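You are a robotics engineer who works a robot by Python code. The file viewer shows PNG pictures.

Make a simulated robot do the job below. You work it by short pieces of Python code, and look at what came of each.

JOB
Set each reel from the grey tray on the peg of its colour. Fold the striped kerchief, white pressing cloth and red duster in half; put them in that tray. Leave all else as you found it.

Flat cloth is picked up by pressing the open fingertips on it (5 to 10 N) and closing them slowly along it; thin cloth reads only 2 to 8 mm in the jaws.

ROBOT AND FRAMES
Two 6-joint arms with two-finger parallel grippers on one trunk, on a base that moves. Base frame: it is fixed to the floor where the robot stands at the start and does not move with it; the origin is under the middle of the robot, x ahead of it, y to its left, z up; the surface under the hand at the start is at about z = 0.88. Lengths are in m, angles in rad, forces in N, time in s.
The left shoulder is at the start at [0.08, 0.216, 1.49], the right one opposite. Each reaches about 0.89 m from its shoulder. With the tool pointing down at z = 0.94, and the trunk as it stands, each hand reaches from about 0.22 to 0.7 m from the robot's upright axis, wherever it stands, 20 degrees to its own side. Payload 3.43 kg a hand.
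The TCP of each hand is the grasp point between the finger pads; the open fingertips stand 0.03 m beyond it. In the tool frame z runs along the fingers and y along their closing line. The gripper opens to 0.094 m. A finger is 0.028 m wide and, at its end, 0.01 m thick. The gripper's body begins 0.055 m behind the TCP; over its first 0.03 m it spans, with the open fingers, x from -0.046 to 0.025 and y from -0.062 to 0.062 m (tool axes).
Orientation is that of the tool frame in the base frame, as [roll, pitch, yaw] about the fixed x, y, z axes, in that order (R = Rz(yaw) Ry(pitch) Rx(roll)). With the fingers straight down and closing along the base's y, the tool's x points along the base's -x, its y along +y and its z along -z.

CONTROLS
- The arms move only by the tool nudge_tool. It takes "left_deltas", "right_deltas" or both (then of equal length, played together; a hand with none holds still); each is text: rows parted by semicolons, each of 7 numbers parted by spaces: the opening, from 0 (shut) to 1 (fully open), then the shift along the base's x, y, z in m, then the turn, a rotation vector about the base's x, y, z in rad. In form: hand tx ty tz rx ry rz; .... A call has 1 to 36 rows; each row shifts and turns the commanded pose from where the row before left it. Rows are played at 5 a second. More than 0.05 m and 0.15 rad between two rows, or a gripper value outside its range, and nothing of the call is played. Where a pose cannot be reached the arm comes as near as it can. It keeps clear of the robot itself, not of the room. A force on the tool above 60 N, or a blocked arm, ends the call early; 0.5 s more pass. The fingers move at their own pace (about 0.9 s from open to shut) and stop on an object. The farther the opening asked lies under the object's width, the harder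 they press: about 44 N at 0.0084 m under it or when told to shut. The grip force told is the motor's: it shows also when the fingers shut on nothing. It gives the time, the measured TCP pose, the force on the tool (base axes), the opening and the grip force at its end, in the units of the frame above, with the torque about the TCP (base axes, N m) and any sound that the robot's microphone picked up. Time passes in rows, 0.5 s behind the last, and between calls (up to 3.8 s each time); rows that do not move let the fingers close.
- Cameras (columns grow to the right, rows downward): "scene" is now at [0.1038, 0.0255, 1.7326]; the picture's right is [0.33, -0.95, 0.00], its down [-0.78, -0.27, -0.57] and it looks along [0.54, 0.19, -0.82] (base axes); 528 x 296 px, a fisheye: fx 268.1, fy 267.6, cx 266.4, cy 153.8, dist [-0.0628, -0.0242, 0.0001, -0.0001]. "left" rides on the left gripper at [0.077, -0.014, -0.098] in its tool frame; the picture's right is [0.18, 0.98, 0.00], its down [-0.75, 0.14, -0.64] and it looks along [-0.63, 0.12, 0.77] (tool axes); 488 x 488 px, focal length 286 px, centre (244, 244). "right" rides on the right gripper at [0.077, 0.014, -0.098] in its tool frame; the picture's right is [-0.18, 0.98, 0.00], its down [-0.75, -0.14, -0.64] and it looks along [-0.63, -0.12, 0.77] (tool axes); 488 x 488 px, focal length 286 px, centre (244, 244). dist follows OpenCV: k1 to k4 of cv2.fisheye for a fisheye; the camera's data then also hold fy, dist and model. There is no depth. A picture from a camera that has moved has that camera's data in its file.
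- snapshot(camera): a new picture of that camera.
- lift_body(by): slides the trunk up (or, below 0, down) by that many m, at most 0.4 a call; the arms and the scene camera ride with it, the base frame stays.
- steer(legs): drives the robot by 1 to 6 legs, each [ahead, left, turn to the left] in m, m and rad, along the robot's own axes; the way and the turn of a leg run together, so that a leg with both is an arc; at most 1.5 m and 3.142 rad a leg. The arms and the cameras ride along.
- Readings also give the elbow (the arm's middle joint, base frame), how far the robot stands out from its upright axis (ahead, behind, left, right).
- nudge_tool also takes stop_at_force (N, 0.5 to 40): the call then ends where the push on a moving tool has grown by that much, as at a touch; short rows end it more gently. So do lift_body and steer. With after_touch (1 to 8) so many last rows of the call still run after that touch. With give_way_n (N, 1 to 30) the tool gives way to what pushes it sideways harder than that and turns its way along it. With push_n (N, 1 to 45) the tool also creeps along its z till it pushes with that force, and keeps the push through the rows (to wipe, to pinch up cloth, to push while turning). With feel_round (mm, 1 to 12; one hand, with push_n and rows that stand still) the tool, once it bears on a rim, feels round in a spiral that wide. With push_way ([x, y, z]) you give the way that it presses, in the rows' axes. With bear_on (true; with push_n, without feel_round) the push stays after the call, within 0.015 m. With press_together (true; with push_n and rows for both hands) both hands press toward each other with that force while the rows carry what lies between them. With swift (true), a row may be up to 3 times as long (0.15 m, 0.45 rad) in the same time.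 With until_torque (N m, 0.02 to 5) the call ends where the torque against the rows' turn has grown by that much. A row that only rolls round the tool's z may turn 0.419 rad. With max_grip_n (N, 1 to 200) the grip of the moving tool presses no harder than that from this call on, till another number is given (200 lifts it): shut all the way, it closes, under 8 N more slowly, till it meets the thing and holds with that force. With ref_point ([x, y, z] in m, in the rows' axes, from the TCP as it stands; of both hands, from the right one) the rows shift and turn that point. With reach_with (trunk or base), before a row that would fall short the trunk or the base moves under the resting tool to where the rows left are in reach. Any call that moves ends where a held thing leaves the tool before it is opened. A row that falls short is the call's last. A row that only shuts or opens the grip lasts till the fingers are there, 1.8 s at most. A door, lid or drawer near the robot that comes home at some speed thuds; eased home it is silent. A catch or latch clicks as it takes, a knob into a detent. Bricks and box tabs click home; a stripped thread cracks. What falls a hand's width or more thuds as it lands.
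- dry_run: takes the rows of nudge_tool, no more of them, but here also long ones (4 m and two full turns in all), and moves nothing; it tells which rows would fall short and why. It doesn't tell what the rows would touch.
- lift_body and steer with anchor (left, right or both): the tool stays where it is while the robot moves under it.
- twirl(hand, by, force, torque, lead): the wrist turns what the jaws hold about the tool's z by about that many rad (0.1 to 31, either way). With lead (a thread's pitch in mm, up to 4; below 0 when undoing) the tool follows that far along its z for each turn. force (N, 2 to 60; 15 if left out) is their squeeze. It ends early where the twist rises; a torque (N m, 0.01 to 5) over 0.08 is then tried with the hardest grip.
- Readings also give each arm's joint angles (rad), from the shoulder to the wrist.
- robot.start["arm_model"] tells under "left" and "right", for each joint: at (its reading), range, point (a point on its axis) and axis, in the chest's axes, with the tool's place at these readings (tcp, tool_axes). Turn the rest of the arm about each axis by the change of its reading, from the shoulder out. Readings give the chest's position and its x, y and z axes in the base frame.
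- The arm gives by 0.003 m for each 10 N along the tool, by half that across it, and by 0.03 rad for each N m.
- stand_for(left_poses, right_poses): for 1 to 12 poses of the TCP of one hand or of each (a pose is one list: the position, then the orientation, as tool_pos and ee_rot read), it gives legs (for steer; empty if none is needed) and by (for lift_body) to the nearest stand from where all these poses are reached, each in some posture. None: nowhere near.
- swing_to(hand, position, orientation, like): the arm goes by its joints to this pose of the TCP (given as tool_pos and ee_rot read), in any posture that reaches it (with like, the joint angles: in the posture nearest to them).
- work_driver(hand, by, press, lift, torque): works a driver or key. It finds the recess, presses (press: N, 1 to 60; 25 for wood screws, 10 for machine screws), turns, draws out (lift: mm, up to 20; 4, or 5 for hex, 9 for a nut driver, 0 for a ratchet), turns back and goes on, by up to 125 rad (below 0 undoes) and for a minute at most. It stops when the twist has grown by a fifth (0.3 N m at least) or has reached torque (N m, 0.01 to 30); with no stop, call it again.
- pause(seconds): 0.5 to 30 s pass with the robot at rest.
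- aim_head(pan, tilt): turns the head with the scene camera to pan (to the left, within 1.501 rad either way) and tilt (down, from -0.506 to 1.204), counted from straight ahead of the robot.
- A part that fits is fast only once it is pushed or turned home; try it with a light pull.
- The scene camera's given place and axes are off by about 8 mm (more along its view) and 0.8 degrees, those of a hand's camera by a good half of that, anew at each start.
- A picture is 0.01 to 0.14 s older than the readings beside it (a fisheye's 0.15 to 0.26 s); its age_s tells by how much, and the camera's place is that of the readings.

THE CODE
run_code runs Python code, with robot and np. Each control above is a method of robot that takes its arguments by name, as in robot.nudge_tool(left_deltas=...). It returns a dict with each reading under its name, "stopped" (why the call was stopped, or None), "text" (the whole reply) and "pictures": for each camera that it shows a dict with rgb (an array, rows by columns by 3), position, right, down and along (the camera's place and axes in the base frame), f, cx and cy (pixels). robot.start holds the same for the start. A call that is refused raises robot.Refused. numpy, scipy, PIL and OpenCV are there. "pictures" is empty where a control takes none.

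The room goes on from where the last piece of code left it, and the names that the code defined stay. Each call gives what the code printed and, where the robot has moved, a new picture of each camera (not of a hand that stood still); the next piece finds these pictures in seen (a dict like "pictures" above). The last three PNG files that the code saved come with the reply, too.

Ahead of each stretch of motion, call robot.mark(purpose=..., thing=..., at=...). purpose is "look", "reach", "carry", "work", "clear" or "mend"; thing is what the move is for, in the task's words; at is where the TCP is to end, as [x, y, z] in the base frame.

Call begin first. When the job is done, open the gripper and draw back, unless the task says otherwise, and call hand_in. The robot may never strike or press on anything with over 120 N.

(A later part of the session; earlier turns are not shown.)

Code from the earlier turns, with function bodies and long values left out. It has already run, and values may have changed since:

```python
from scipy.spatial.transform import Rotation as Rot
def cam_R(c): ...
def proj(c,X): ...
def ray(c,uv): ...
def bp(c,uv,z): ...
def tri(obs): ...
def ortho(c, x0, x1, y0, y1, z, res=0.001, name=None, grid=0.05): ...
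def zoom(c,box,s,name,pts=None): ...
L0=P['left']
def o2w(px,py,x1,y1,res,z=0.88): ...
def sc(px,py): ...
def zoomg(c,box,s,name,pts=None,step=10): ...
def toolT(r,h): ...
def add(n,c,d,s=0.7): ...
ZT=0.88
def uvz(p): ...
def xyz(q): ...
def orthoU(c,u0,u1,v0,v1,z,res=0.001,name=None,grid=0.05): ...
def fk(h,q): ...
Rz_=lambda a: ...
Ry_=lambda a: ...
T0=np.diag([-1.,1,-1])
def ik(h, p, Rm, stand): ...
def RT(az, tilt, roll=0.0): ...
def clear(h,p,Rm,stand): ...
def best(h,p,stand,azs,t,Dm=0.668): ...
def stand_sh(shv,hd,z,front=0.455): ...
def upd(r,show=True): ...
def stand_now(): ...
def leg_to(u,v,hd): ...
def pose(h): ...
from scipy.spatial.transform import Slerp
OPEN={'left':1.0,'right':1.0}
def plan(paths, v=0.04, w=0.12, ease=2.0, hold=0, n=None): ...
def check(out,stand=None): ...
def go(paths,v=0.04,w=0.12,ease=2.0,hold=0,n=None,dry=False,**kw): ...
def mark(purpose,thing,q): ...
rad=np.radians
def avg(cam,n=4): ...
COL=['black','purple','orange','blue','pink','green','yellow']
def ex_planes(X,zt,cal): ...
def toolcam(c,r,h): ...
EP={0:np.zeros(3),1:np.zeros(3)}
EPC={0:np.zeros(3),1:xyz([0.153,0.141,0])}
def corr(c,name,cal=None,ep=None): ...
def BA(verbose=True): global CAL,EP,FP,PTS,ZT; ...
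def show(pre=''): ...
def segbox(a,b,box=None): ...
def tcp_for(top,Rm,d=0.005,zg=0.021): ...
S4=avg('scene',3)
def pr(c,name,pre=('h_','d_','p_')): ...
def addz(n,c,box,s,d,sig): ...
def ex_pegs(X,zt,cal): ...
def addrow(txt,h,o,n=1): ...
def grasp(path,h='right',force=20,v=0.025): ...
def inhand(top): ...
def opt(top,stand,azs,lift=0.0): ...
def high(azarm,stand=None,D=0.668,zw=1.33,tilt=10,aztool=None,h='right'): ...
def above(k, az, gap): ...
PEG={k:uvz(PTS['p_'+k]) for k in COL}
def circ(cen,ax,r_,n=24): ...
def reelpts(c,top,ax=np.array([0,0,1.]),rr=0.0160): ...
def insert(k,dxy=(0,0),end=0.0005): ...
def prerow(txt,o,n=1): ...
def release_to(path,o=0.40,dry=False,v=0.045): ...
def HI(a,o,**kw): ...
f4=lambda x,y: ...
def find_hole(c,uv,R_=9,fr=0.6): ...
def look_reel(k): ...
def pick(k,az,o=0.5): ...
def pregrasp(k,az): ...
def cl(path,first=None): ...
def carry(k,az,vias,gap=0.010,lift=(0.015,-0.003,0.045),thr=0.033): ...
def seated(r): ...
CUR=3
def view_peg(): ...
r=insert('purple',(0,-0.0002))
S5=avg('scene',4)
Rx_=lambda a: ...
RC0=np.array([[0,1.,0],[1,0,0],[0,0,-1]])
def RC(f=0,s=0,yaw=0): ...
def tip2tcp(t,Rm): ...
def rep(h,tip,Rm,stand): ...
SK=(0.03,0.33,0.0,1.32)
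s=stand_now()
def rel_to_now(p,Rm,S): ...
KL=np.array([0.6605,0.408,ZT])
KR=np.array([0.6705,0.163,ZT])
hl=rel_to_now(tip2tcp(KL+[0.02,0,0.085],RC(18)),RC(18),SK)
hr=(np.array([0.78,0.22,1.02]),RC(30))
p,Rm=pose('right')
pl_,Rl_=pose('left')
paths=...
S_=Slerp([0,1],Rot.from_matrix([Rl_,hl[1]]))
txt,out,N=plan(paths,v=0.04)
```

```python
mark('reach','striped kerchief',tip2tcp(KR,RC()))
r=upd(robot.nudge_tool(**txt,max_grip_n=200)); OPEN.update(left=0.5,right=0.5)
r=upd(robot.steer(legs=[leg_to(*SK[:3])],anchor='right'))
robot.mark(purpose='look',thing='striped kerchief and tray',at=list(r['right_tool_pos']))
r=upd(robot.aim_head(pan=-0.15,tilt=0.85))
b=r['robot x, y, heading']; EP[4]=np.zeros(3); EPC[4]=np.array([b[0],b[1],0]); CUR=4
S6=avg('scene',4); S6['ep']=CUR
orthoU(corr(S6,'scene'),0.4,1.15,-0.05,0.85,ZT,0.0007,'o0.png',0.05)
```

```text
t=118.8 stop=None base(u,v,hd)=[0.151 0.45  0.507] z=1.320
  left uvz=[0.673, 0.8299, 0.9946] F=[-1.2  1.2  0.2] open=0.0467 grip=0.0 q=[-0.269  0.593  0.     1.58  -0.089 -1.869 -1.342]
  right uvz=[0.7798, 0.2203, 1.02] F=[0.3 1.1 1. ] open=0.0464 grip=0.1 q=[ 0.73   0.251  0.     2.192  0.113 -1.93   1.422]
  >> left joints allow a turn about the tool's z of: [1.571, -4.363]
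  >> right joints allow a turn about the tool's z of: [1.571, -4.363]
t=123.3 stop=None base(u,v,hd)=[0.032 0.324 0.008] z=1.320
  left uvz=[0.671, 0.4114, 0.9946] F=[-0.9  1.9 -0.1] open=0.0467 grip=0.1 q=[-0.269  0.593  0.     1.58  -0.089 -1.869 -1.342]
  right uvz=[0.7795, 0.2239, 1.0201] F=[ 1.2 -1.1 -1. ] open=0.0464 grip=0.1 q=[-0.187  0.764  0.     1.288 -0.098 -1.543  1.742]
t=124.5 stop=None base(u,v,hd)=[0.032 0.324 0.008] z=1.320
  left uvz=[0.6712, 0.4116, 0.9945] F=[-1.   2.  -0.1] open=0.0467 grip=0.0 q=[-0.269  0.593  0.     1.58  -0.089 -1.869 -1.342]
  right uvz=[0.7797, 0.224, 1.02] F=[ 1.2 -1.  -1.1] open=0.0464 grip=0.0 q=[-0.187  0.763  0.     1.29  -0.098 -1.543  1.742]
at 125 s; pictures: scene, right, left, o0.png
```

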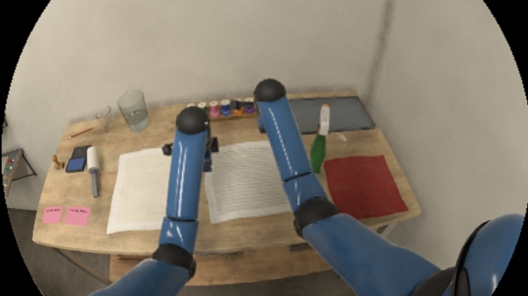

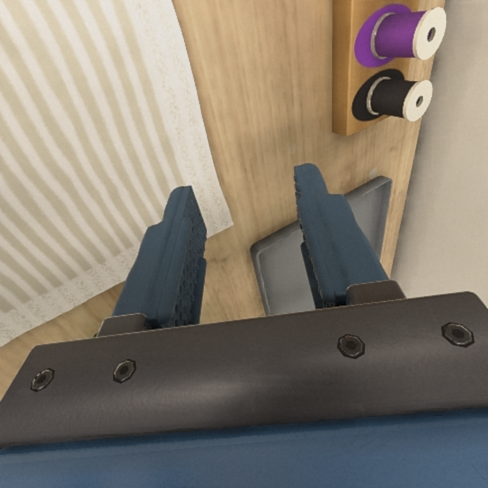

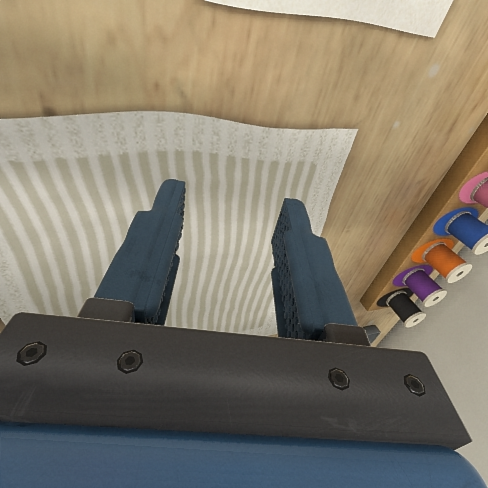

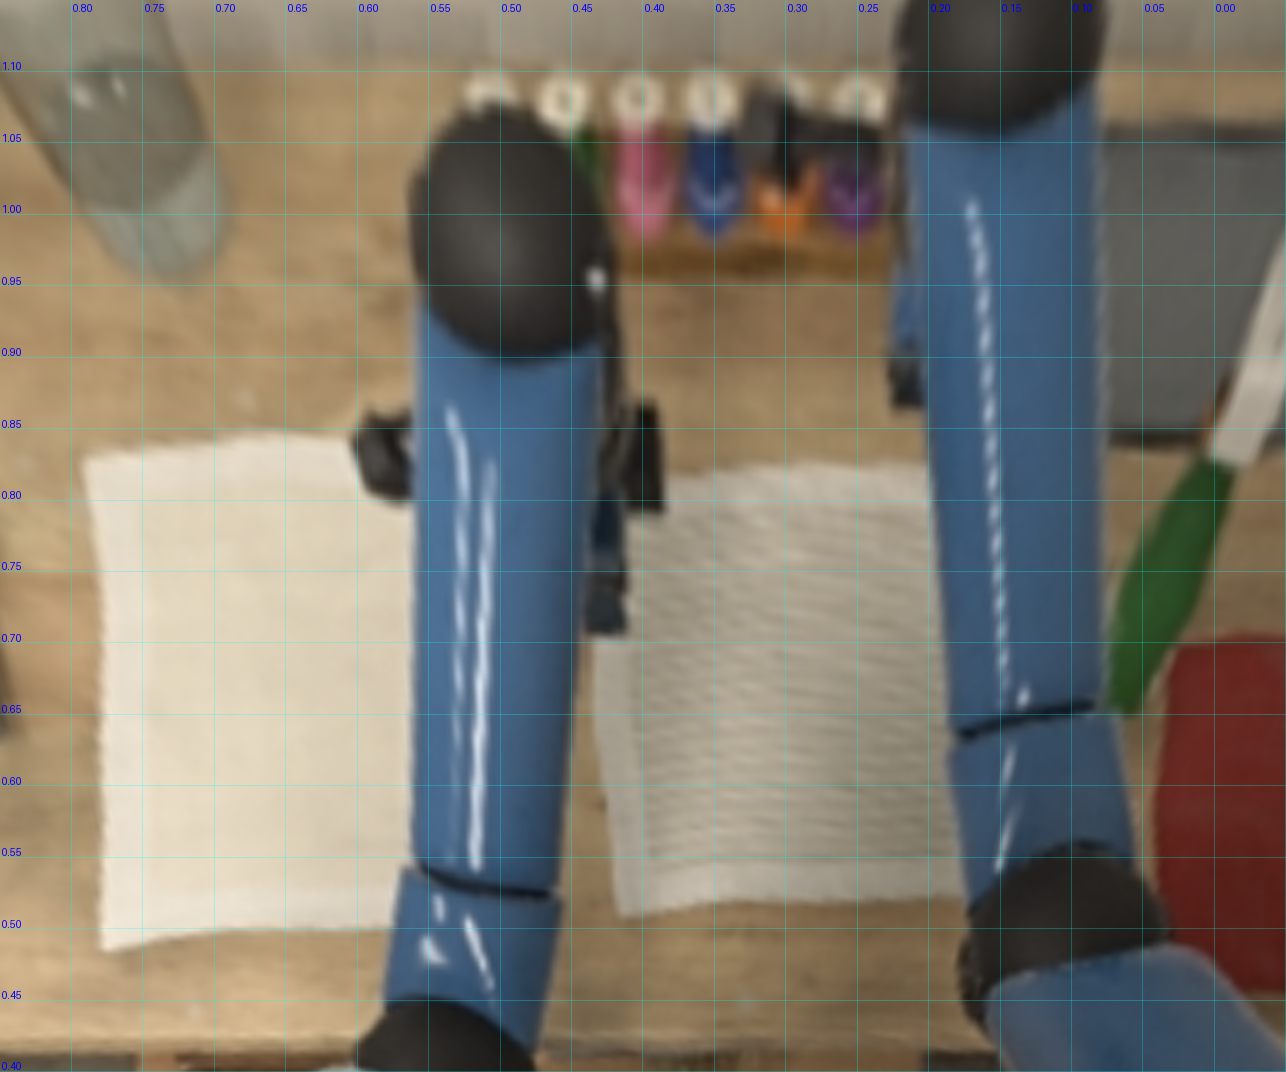

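```python
L9=avg('left',3); L9['ep']=CUR; R9=avg('right',3); R9['ep']=CUR
cl_=corr(L9,'left'); cr_=corr(R9,'right')
print('FR',uvz(bp(cr_,(232,224.5),ZT+0.001)),'FL',uvz(bp(cl_,(358.5,129),ZT+0.001)),'wFR',uvz(bp(cl_,(435.5,37),ZT+0.001)))
for k in ('t_kFL','t_kFR','t_kNL','t_kNR','t_wFR'): print(k,uvz(PTS[k]))
zoomg(L9,(330,0,488,340),3,'z0.png',pts=[proj(cl_,xyz(np.r_[PEG[k][:2],0.943]))[0] for k in COL]+[proj(cl_,PTS[k])[0] for k in ('t_kFL','t_wFR')],step=20)
orthoU(cl_,0.5,0.9,0.25,0.55,ZT,0.0005,'o1.png',0.05)
orthoU(corr(L0,'left'),0.48,0.86,0.08,0.52,ZT,0.0005,'o2.png',0.05)
```

```text
FR [0.824 0.13  0.882] FL [0.814 0.434 0.882] wFR [0.847 0.503 0.882]
t_kFL [0.813 0.435 0.881]
t_kFR [0.823 0.129 0.881]
t_kNL [0.509 0.416 0.881]
t_kNR [0.521 0.109 0.881]
t_wFR [0.845 0.503 0.881]
at 125 s; pictures: z0.png, o1.png, o2.png
```

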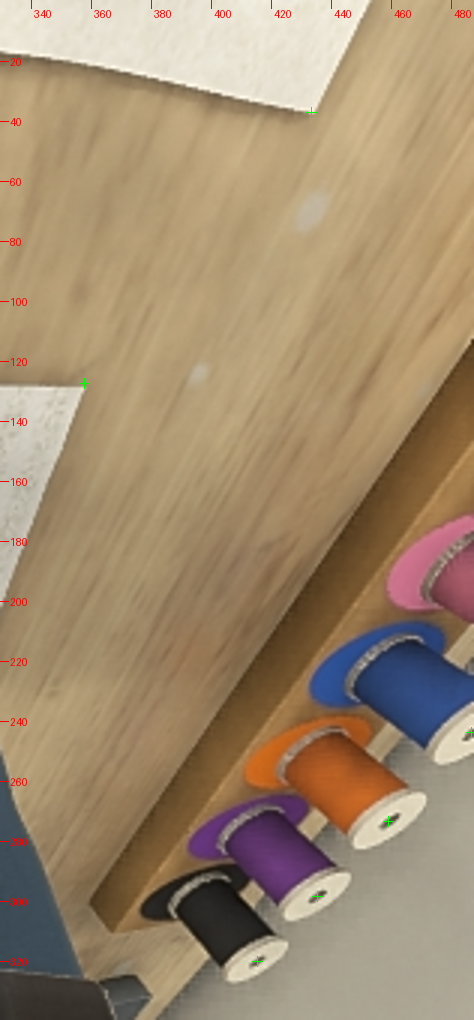

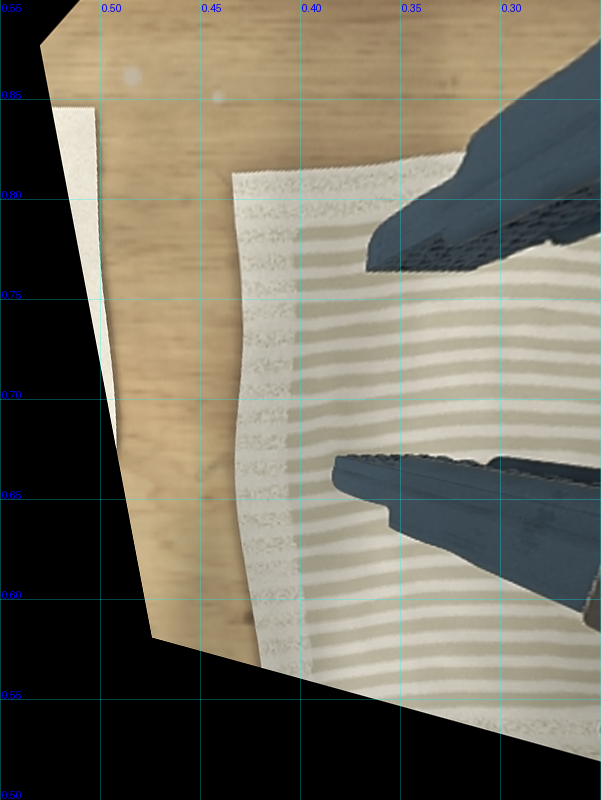

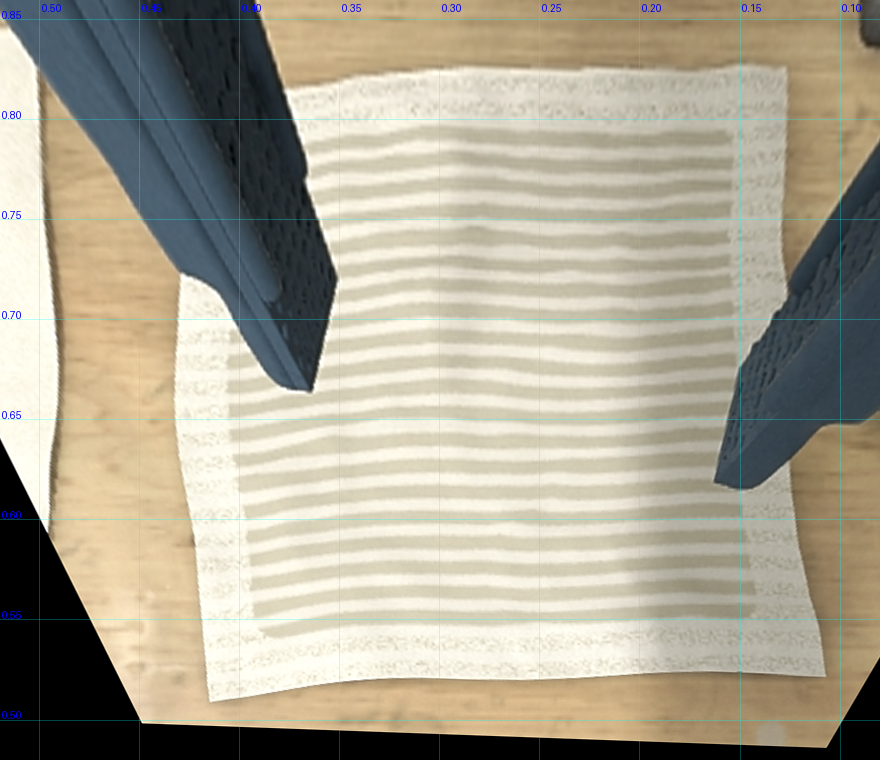

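```python
KL=np.array([0.6625,0.408,ZT]); KR=np.array([0.674,0.164,ZT]); yw=2.7
def down(tip,via,yaw,o=0.5,dz=0.003):
    Rm=RC(0,0,yaw); return [via,(tip2tcp(tip+[0,0,0.018],Rm),Rm,o),(tip2tcp(tip+[0,0,dz],Rm),Rm,o)]
paths={'left':down(KL,(tip2tcp(KL+[0.005,0,0.045],RC(7,0,yw)),RC(7,0,yw),0.5),yw),'right':down(KR,(tip2tcp(KR+[0.03,0.014,0.05],RC(9,0,yw)),RC(9,0,yw),0.5),yw)}
txt,out,N=plan(paths,v=0.03,hold=2); check(out); print(robot.dry_run(**txt)['text'])
mark('reach','striped kerchief',paths['right'][-1][0])
r=go(paths,v=0.03,hold=2)
```

```text
chk left rows 8 bottle 0.262@5 Dmax 0.603 q6 -1.92 -1.87 q5 0.09 q7 1.35 dq 0.1 elbow zmin 1.040
  chk right rows 8 bottle 0.018@8 Dmax 0.598 q6 -1.92 -1.54 q5 0.1 q7 1.75 dq 0.09 elbow zmin 1.055
every row is in reach
  chk left rows 8 bottle 0.262@5 Dmax 0.603 q6 -1.92 -1.87 q5 0.09 q7 1.35 dq 0.1 elbow zmin 1.040
  chk right rows 8 bottle 0.018@8 Dmax 0.598 q6 -1.92 -1.54 q5 0.1 q7 1.75 dq 0.09 elbow zmin 1.055
t=127.5 stop=None base(u,v,hd)=[0.032 0.324 0.008] z=1.320
  left uvz=[0.6624, 0.4069, 0.9142] F=[-2.8  2.9  1.5] open=0.0467 grip=0.0 q=[-0.251  0.672  0.     1.203  0.    -1.871 -1.278]
  right uvz=[0.6734, 0.163, 0.9137] F=[-0.1  0.1 -0.5] open=0.0464 grip=0.0 q=[-0.084  0.651  0.     1.239 -0.003 -1.89   1.614]
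  >> left joints allow a turn about the tool's z of: [1.571, -4.189]
  >> right joints allow a turn about the tool's z of: [1.396, -4.538]
at 127 s; pictures: scene, right, left
```

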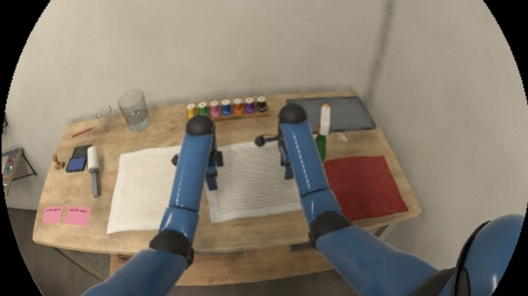

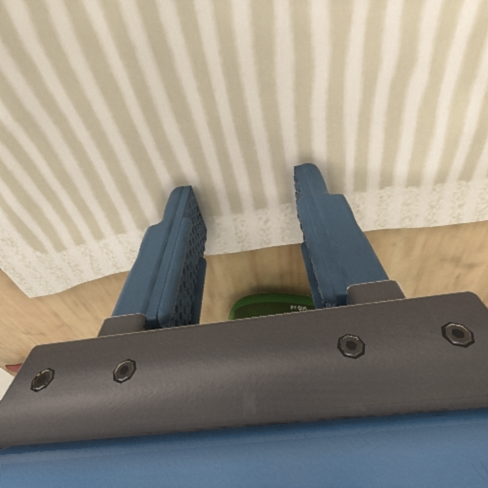

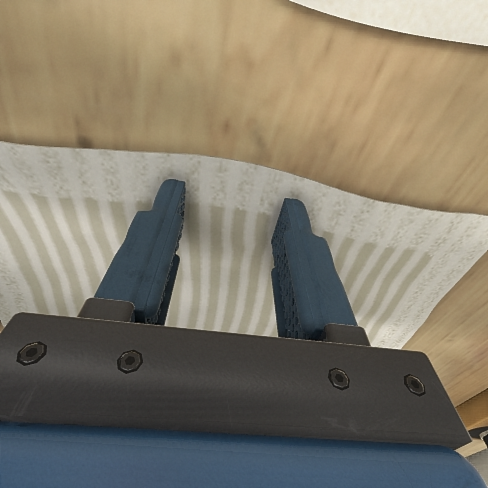

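```python
def pinch(hands=('left','right'),o=0.5,f=8,steps=(0.42,0.34,0.26,0.18,0.1,0.0,0.0)):
    rows='; '.join(['%.3f 0 0 0 0 0 0'%o]*5+['%.3f 0 0 0 0 0 0'%a for a in steps])
    r=robot.nudge_tool(**{h+'_deltas':rows for h in hands},push_n=f)
    for h in hands: OPEN[h]=0.0
    return upd(r)
mark('work','striped kerchief',pose('right')[0])
r=pinch()
```

```text
t=136.8 stop=None base(u,v,hd)=[0.032 0.324 0.008] z=1.320
  left uvz=[0.6613, 0.4062, 0.9111] F=[-0.8  1.7  8.5] open=0.0026 grip=20.7 q=[-0.255  0.672  0.     1.189 -0.007 -1.857 -1.278]
  right uvz=[0.6726, 0.1636, 0.911] F=[0.6 0.5 7.1] open=0.0026 grip=20.7 q=[-0.082  0.649  0.     1.23   0.    -1.874  1.616]
  >> left joints allow a turn about the tool's z of: [1.571, -4.189]
  >> right joints allow a turn about the tool's z of: [1.396, -4.538]
at 137 s; pictures: scene, right, left
```

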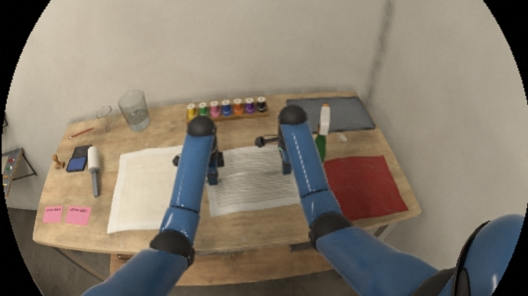

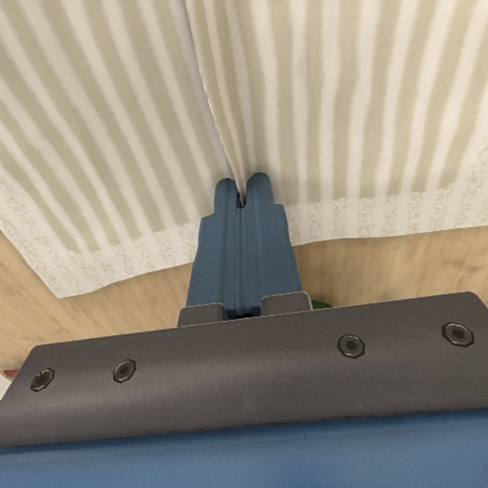

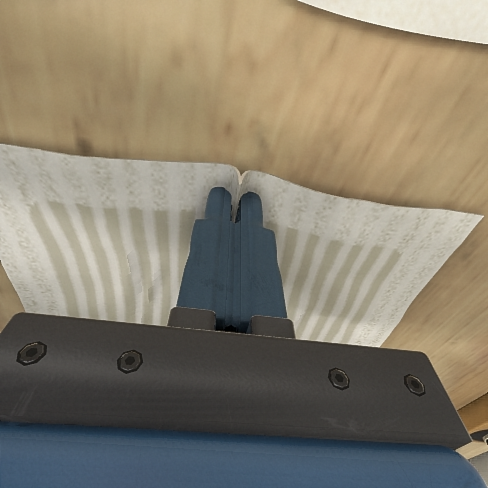

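```python
def snap(n=3):
    o={}
    for k in ('left','right','scene'):
        o[k]=avg(k,n); o[k]['ep']=CUR
    return o
C=snap()
print('NR',uvz(bp(corr(C['right'],'right'),(58,297),ZT+0.001)),'FL',uvz(bp(corr(C['left'],'left'),(484,215),ZT+0.001)))
orthoU(corr(C['scene'],'scene'),0.45,0.9,0.05,0.5,ZT,0.0006,'o0.png',0.05)
def tips():
    return {h:pose(h)[0]+0.03*pose(h)[1][:,2] for h in ('left','right')}
t=tips(); Wd=np.linalg.norm((t['left']-t['right'])[:2]); print(t,Wd)
def both(u,vl,z,f,s=0,yaw=0,W=None,o=0.0):
    # u: mean of the tips, vl: v of the left tip
    W=W or Wd; d=np.array([-np.sin(rad(yaw)),np.cos(rad(yaw)),0]); tl=np.array([u+d[0]*W/2,vl,z]); tr=tl-d*W
    Rl,Rr=RC(f,s,yaw),RC(f,0,yaw)
    return (tip2tcp(tl,Rl),Rl,o),(tip2tcp(tr,Rr),Rr,o)
def bpath(L): return {'left':[a for a,b in L],'right':[b for a,b in L]}
W1=Wd-0.001
lift=bpath([both(0.669,0.411,0.915,2,0,2.7,W1),both(0.69,0.422,0.98,9,0,2,W1),both(0.75,0.425,1.05,18,0,1,W1),both(0.84,0.42,1.11,28,0,0,W1)])
txt,out,N=plan(lift,v=0.025); check(out); print(robot.dry_run(**txt)['text'])
ST_=(0.195,0.07,0,1.32); s=stand_now()
for f in np.linspace(0,1,9):
    d=(np.array(ST_)-s)*f; print(round(f,2),[int(1000*clear(h,lift[h][-1][0]+[d[0],d[1],0],lift[h][-1][1],tuple(np.array(s)+d))[0]) for h in ('left','right')])
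```

```text
NR [0.542 0.111 0.882] FL [0.79  0.434 0.882]
{'left': array([0.661, 0.406, 0.881]), 'right': array([0.673, 0.164, 0.881])} 0.24306448283381124
  chk left rows 14 bottle 0.260@0 Dmax 0.631 q6 -1.99 -1.62 q5 0.09 q7 1.41 dq 0.09 elbow zmin 1.057
  chk right rows 14 bottle 0.018@0 Dmax 0.620 q6 -2.0 -1.66 q5 0.05 q7 1.66 dq 0.08 elbow zmin 1.053
every row is in reach
0.0 [305, 88]
0.12 [281, 68]
0.25 [257, 57]
0.38 [232, 57]
0.5 [210, 68]
0.62 [192, 85]
0.75 [176, 92]
0.88 [142, 106]
1.0 [110, 124]
at 137 s; pictures: scene, o0.png
```

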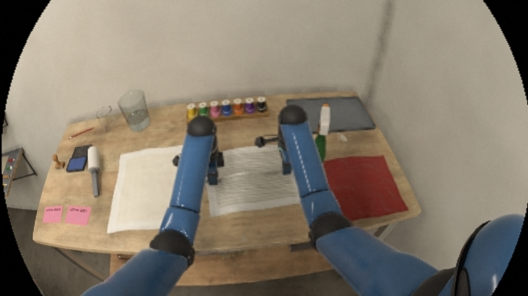

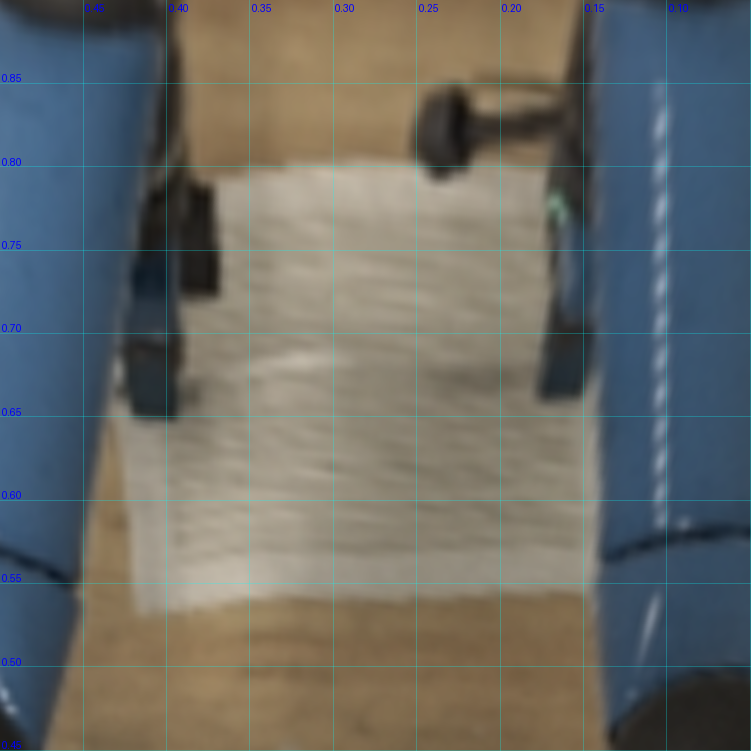

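```python
lift=bpath([both(0.671,0.411,0.915,4,0,2.7,W1),both(0.70,0.422,0.98,13,0,2,W1),both(0.765,0.425,1.05,21,0,1,W1),both(0.84,0.42,1.11,28,0,0,W1)])
mark('work','striped kerchief',lift['right'][-1][0])
r=go(lift,v=0.022,ease=3,hold=1)
C=snap(); zoomg(C['scene'],(170,40,370,190),7,'z0.png')
```

```text
chk left rows 17 bottle 0.260@0 Dmax 0.631 q6 -1.94 -1.62 q5 0.09 q7 1.41 dq 0.07 elbow zmin 1.054
  chk right rows 17 bottle 0.018@0 Dmax 0.620 q6 -1.94 -1.66 q5 0.05 q7 1.66 dq 0.06 elbow zmin 1.051
t=140.7 stop=None base(u,v,hd)=[0.032 0.324 0.008] z=1.320
  left uvz=[0.8272, 0.4206, 1.1315] F=[-1.6  1.7 -0.5] open=0.0026 grip=21.5 q=[-0.202  1.103  0.     0.983 -0.084 -1.613 -1.401]
  right uvz=[0.827, 0.1774, 1.1308] F=[0.1 0.3 0.8] open=0.0026 grip=20.4 q=[-0.096  1.058  0.     1.077 -0.049 -1.656  1.662]
  >> left joints allow a turn about the tool's z of: [1.571, -4.363]
  >> right joints allow a turn about the tool's z of: [1.222, -4.538]
at 142 s; pictures: scene, right, left, z0.png
```

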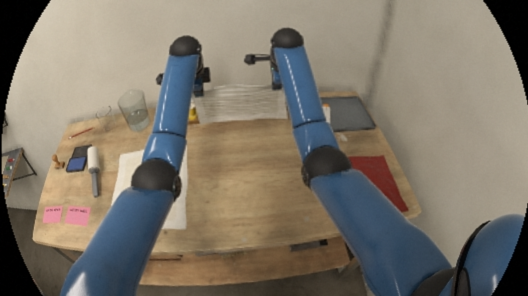

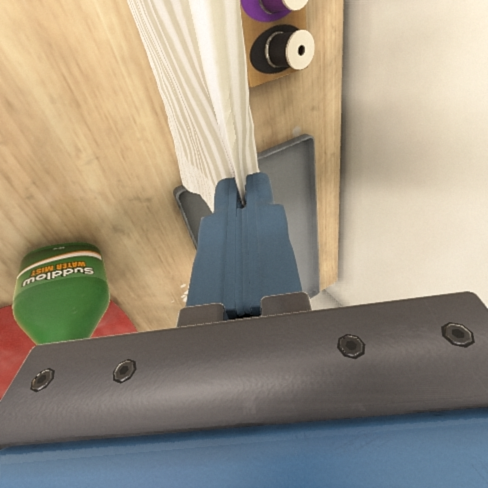

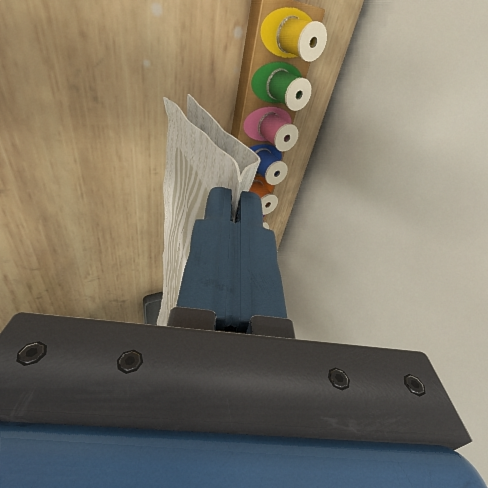

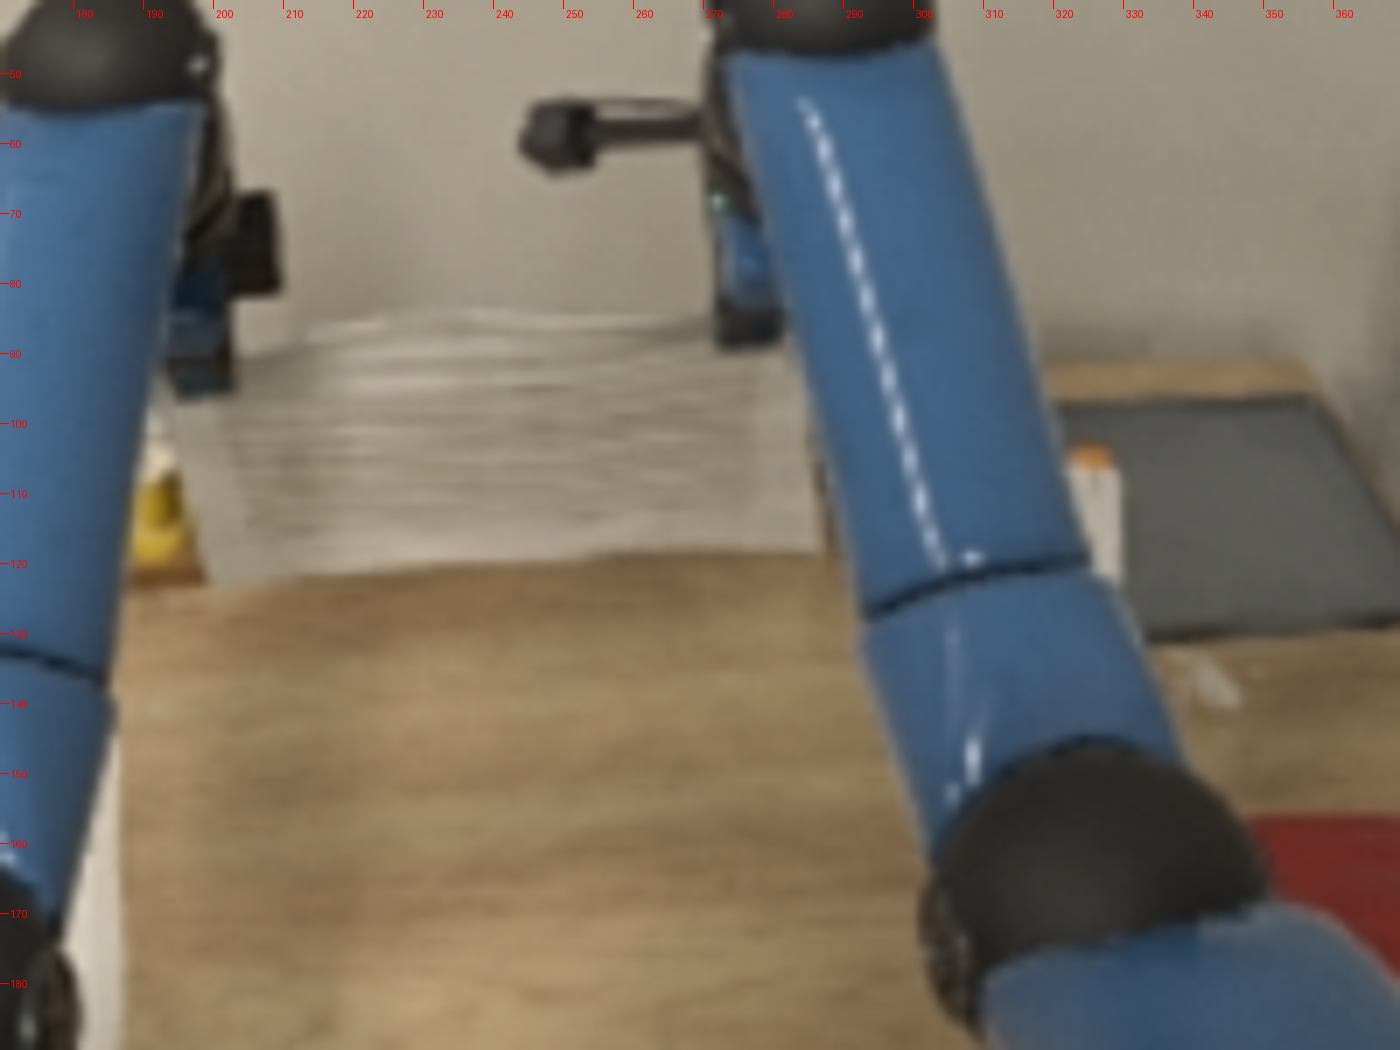

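```python
X,e=tri([(corr(C['left'],'left'),np.array([164,97.])),(corr(C['scene'],'scene'),np.array([199.3,123]))]); print(uvz(X),e,tips())
cl_=corr(C['left'],'left'); d=uvz(ray(cl_,(188,94))); o=uvz(cl_['position']); print('other corner',o+d*(uvz(X)[2]-o[2])/d[2])
mark('carry','striped kerchief',[0.99,-0.08,1.13])
r=upd(robot.steer(legs=[leg_to(0.192,0.075,0.0)]))
b=r['robot x, y, heading']; EP[5]=np.zeros(3); EPC[5]=np.array([b[0],b[1],0]); CUR=5
C=snap(); print(tips())
TR=[xyz([u,v,0.894]) for u in (0.838,1.044) for v in (-0.25,0.094)]
zoomg(C['scene'],(170,40,370,190),7,'z0.png',pts=proj(corr(C['scene'],'scene'),TR))
zoomg(C['left'],(100,0,400,330),3,'z1.png',pts=proj(corr(C['left'],'left'),TR),step=20)
```

```text
[0.842 0.439 0.979] [array([-0.2, -0.4]), array([ 0.1, -0.1])] {'left': array([0.841, 0.42 , 1.105]), 'right': array([0.841, 0.177, 1.104])}
other corner [0.86  0.442 0.979]
t=148.3 stop=stopped in leg 1: the robot was blocked (the scanner: something stands in the base's way); the commanded pose is now the measured one base(u,v,hd)=[ 0.18   0.091 -0.005] z=1.320
  left uvz=[0.9784, 0.1716, 1.1312] F=[-1.4  0.7 -0.2] open=0.0026 grip=21.0 q=[-0.202  1.098  0.     0.99  -0.087 -1.613 -1.401]
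  right uvz=[0.9747, -0.0713, 1.1306] F=[ 1.7 -0.1 -1.3] open=0.0026 grip=20.4 q=[-0.096  1.058  0.     1.077 -0.049 -1.656  1.662]
  >> stops so far: 1
  >> stopped in leg 1: the robot was blocked (the scanner: something stands in the base's way); the commanded pose is now the measured one
{'left': array([0.992, 0.171, 1.105]), 'right': array([ 0.989, -0.072,  1.104])}
at 149 s; pictures: scene, right, left, z0.png, z1.png
```

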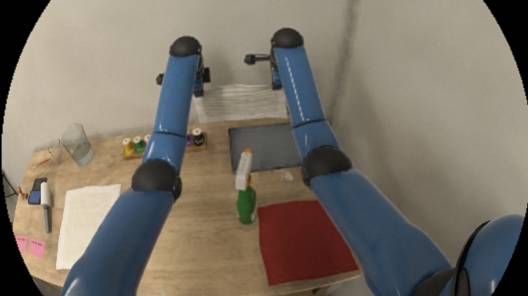

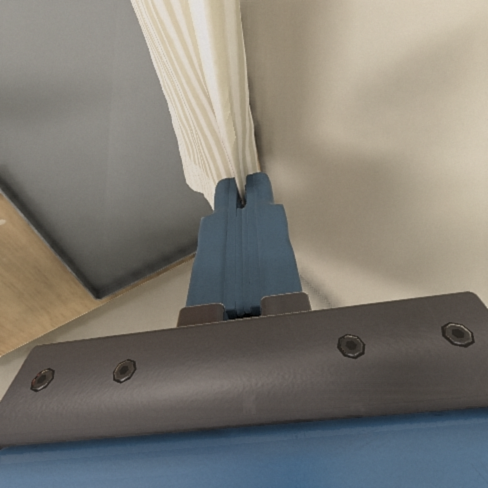

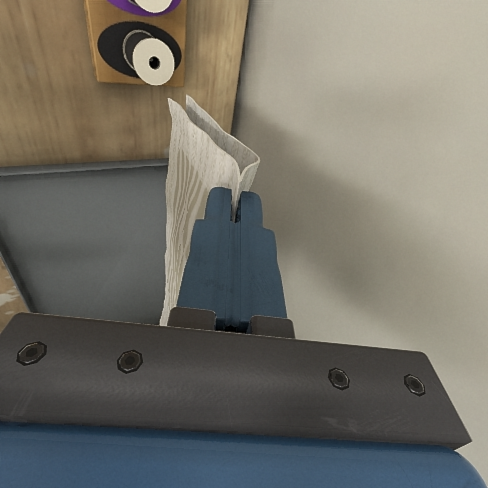

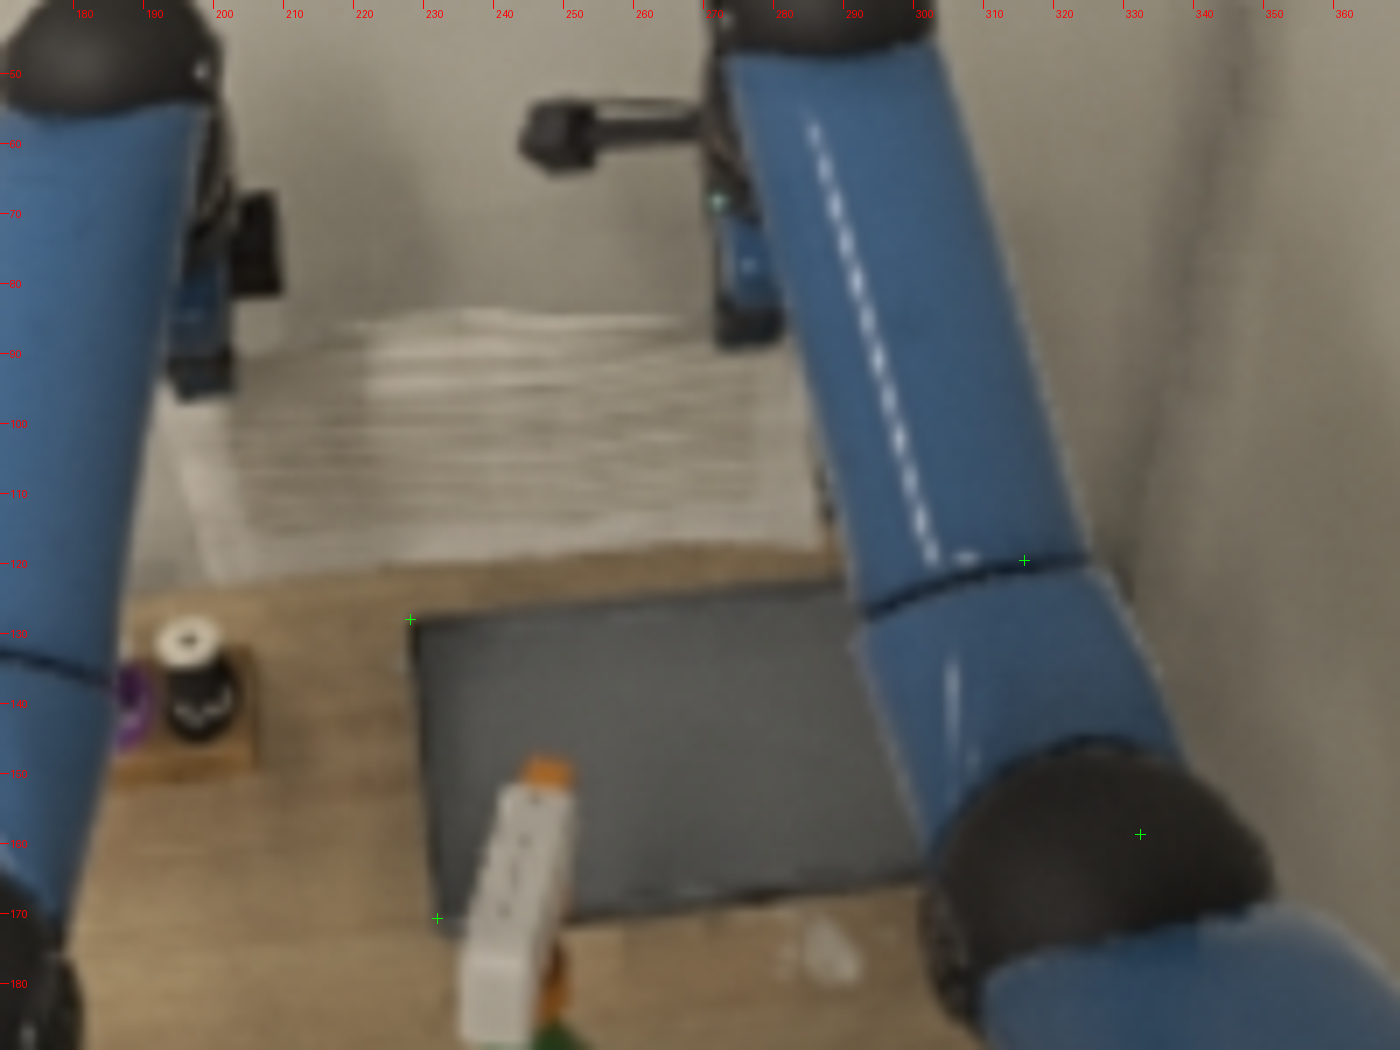

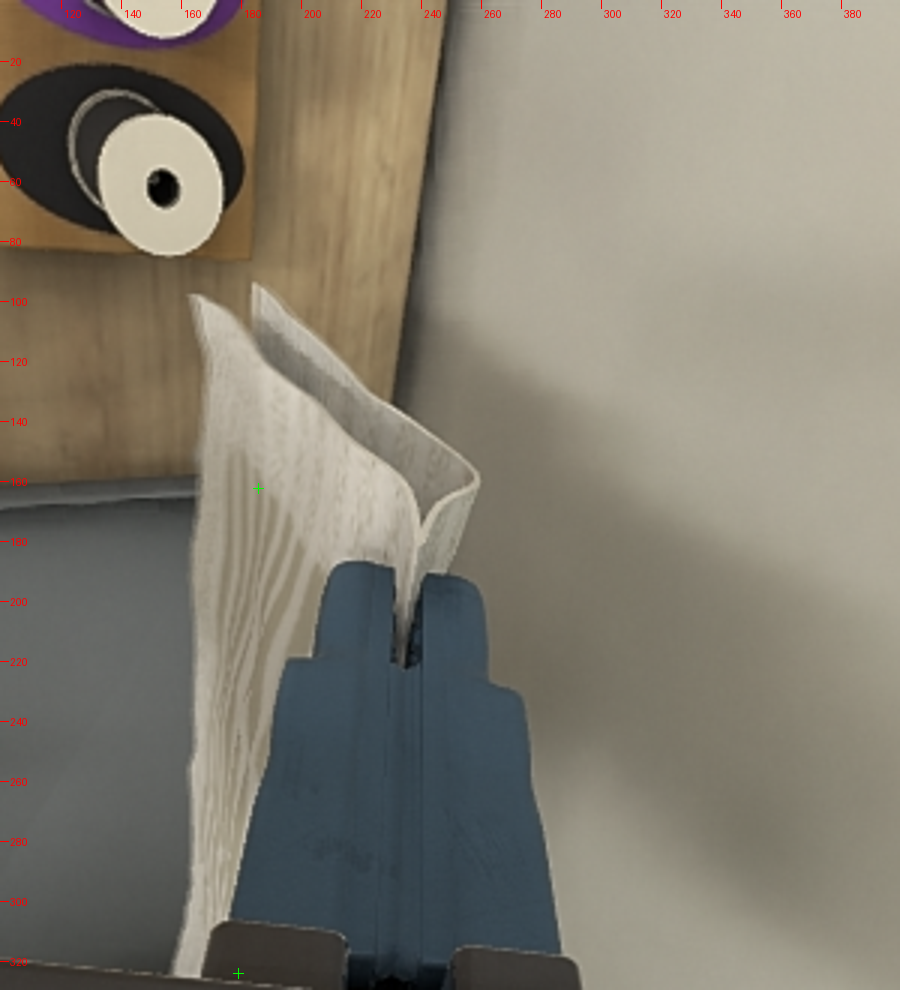

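```python
def cl2(paths,v=0.02,**kw):
    txt,out,N=plan(paths,v=v,**kw); check(out)
    for h in paths: print('  ',h,[int(1000*clear(h,p,Rm,stand_now())[0]) for p,Rm in zip(out[h][0],out[h][1].as_matrix())])
    print(N,robot.dry_run(**txt)['text']); return txt
vl=0.054
lay=bpath([both(1.012,0.085,1.075,36,9,0,W1),both(1.016,vl+0.002,1.025,38,13,0,W1),both(1.003,vl,1.003,35,14,0,W1),both(0.97,vl,0.975,27,15,0,W1),both(0.93,vl,0.94,18,15,0,W1),both(0.901,vl,0.911,11,15,0,W1),both(0.887,vl,0.896,8,15,0,W1)])
txt=cl2(lay,v=0.015,w=0.06,ease=3,hold=1)
```

```text
chk left rows 25 bottle 0.042@25 Dmax 0.656 q6 -1.6 -1.13 q5 0.21 q7 1.4 dq 0.05 elbow zmin 1.121
  chk right rows 25 bottle 0.119@0 Dmax 0.629 q6 -1.67 -1.3 q5 0.06 q7 1.66 dq 0.05 elbow zmin 1.089
   left [128, 127, 125, 122, 118, 114, 110, 104, 97, 92, 86, 79, 72, 68, 65, 63, 61, 59, 56, 53, 50, 47, 45, 43, 42, 42]
   right [119, 120, 123, 128, 134, 139, 143, 147, 151, 154, 157, 158, 158, 158, 157, 157, 156, 156, 155, 154, 154, 153, 153, 152, 152, 152]
26 every row is in reach
at 149 s; pictures: scene
```

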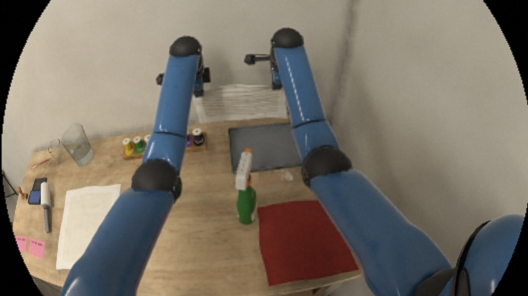

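```python
mark('carry','striped kerchief',lay['right'][-1][0])
r=go({h:lay[h][:4] for h in lay},v=0.016,w=0.06,ease=2.5)
C=snap(2)
zoomg(C['scene'],(200,80,340,190),9,'z0.png',pts=proj(corr(C['scene'],'scene'),TR))
```

```text
chk left rows 16 bottle 0.061@16 Dmax 0.656 q6 -1.6 -1.12 q5 0.12 q7 1.4 dq 0.06 elbow zmin 1.142
  chk right rows 16 bottle 0.119@0 Dmax 0.626 q6 -1.65 -1.3 q5 0.06 q7 1.66 dq 0.05 elbow zmin 1.109
t=153.1 stop=None base(u,v,hd)=[ 0.18   0.091 -0.005] z=1.320
  left uvz=[0.957, 0.0619, 1.0006] F=[-0.5  0.   1.4] open=0.0026 grip=21.0 q=[-0.3    0.946  0.     0.864  0.117 -1.286 -1.33 ]
  right uvz=[0.9561, -0.1879, 1.0017] F=[0.7 2.7 0.5] open=0.0026 grip=20.6 q=[ 0.096  0.841  0.     1.093  0.045 -1.457  1.477]
  >> left joints allow a turn about the tool's z of: [1.571, -4.189]
  >> right joints allow a turn about the tool's z of: [1.396, -4.363]
  >> stops so far: 1
at 153 s; pictures: scene, right, left, z0.png
```

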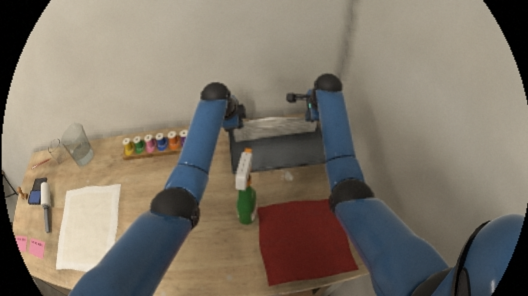

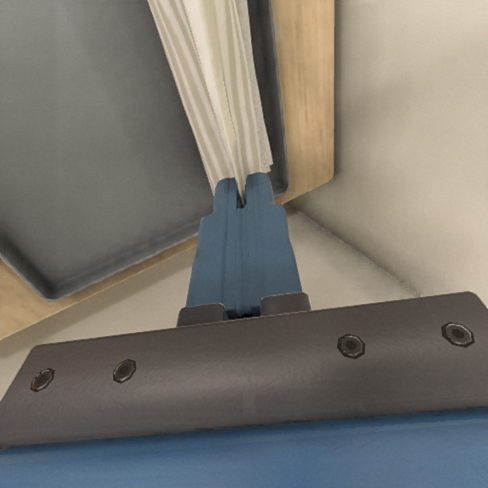

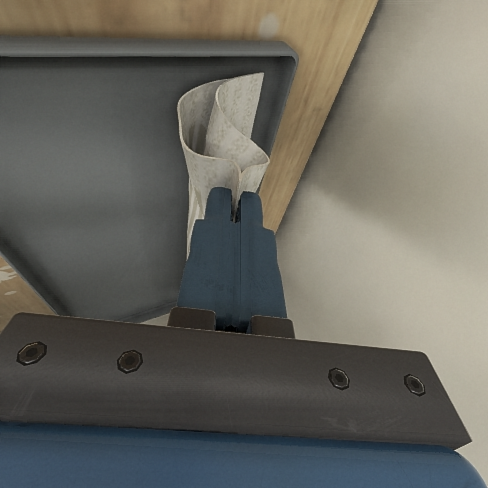

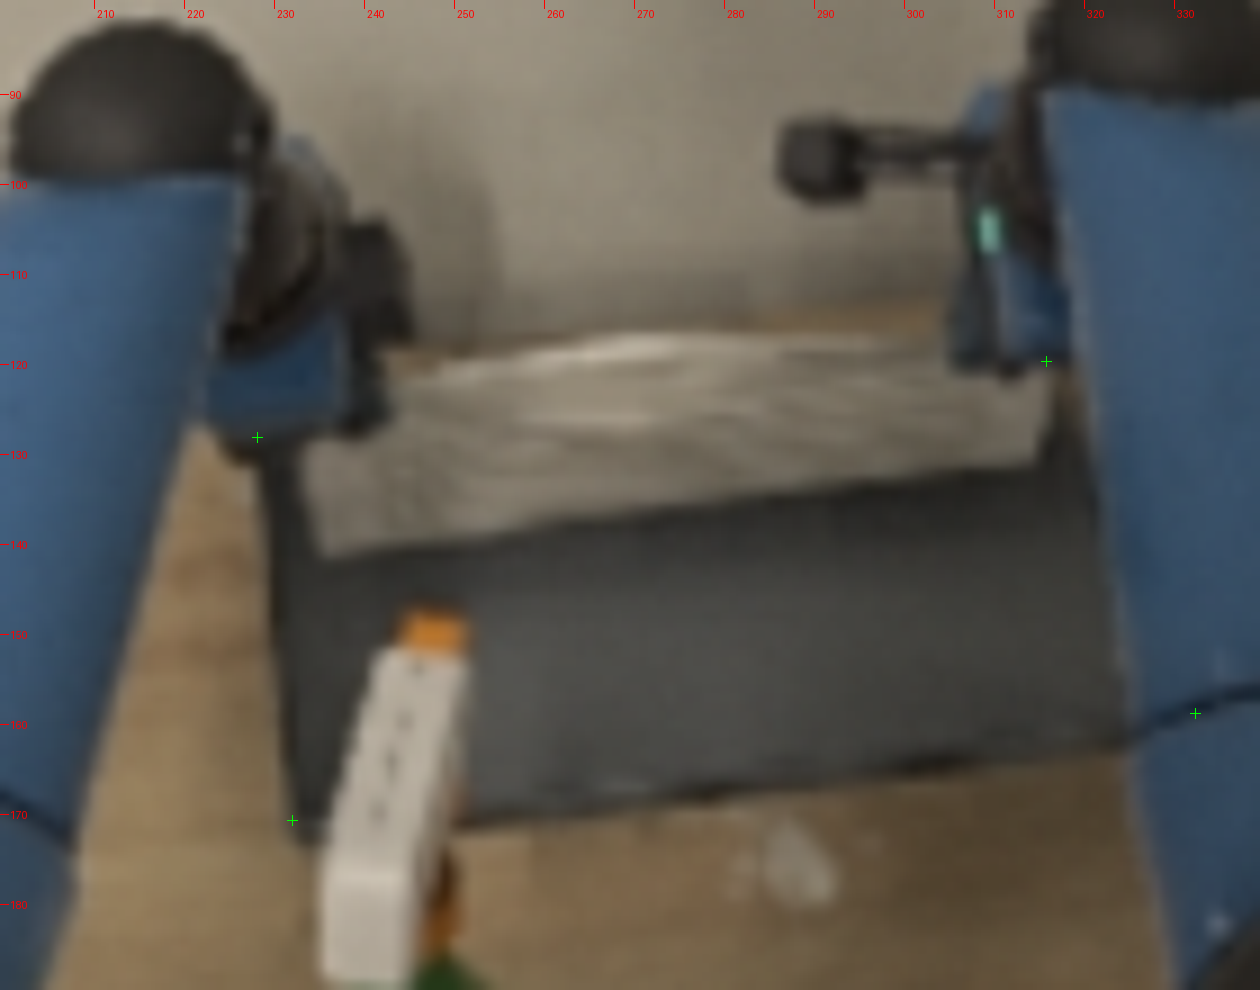

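```python
print('top corner',uvz(bp(corr(C['left'],'left'),(264,72),0.886)),'right',uvz(bp(corr(C['right'],'right'),(273,163),0.886)))
r=go({h:lay[h][4:] for h in lay},v=0.014,w=0.06,ease=2,hold=1)
C=snap(2); print(tips())
orthoU(corr(C['scene'],'scene'),0.78,1.12,-0.32,0.16,0.886,0.0005,'o0.png',0.05)
```

```text
top corner [1.028 0.078 0.886] right [ 1.037 -0.224  0.886]
  chk left rows 10 bottle 0.042@10 Dmax 0.655 q6 -1.48 -1.27 q5 0.21 q7 1.33 dq 0.03 elbow zmin 1.121
  chk right rows 10 bottle 0.153@10 Dmax 0.629 q6 -1.67 -1.45 q5 0.05 q7 1.48 dq 0.04 elbow zmin 1.089
t=155.8 stop=None base(u,v,hd)=[ 0.18   0.091 -0.005] z=1.320
  left uvz=[0.8824, 0.0623, 0.9253] F=[-2.8  0.5  1.7] open=0.0026 grip=21.4 q=[-0.304  0.873  0.     0.833  0.209 -1.492 -1.269]
  right uvz=[0.8826, -0.1879, 0.9253] F=[-1.8  2.   0. ] open=0.0026 grip=20.6 q=[ 0.098  0.773  0.     1.044  0.016 -1.677  1.468]
  >> left joints allow a turn about the tool's z of: [1.745, -4.189]
  >> right joints allow a turn about the tool's z of: [1.396, -4.363]
  >> stops so far: 1
{'left': array([0.886, 0.055, 0.897]), 'right': array([ 0.887, -0.188,  0.896])}
at 156 s; pictures: scene, right, left, o0.png
```

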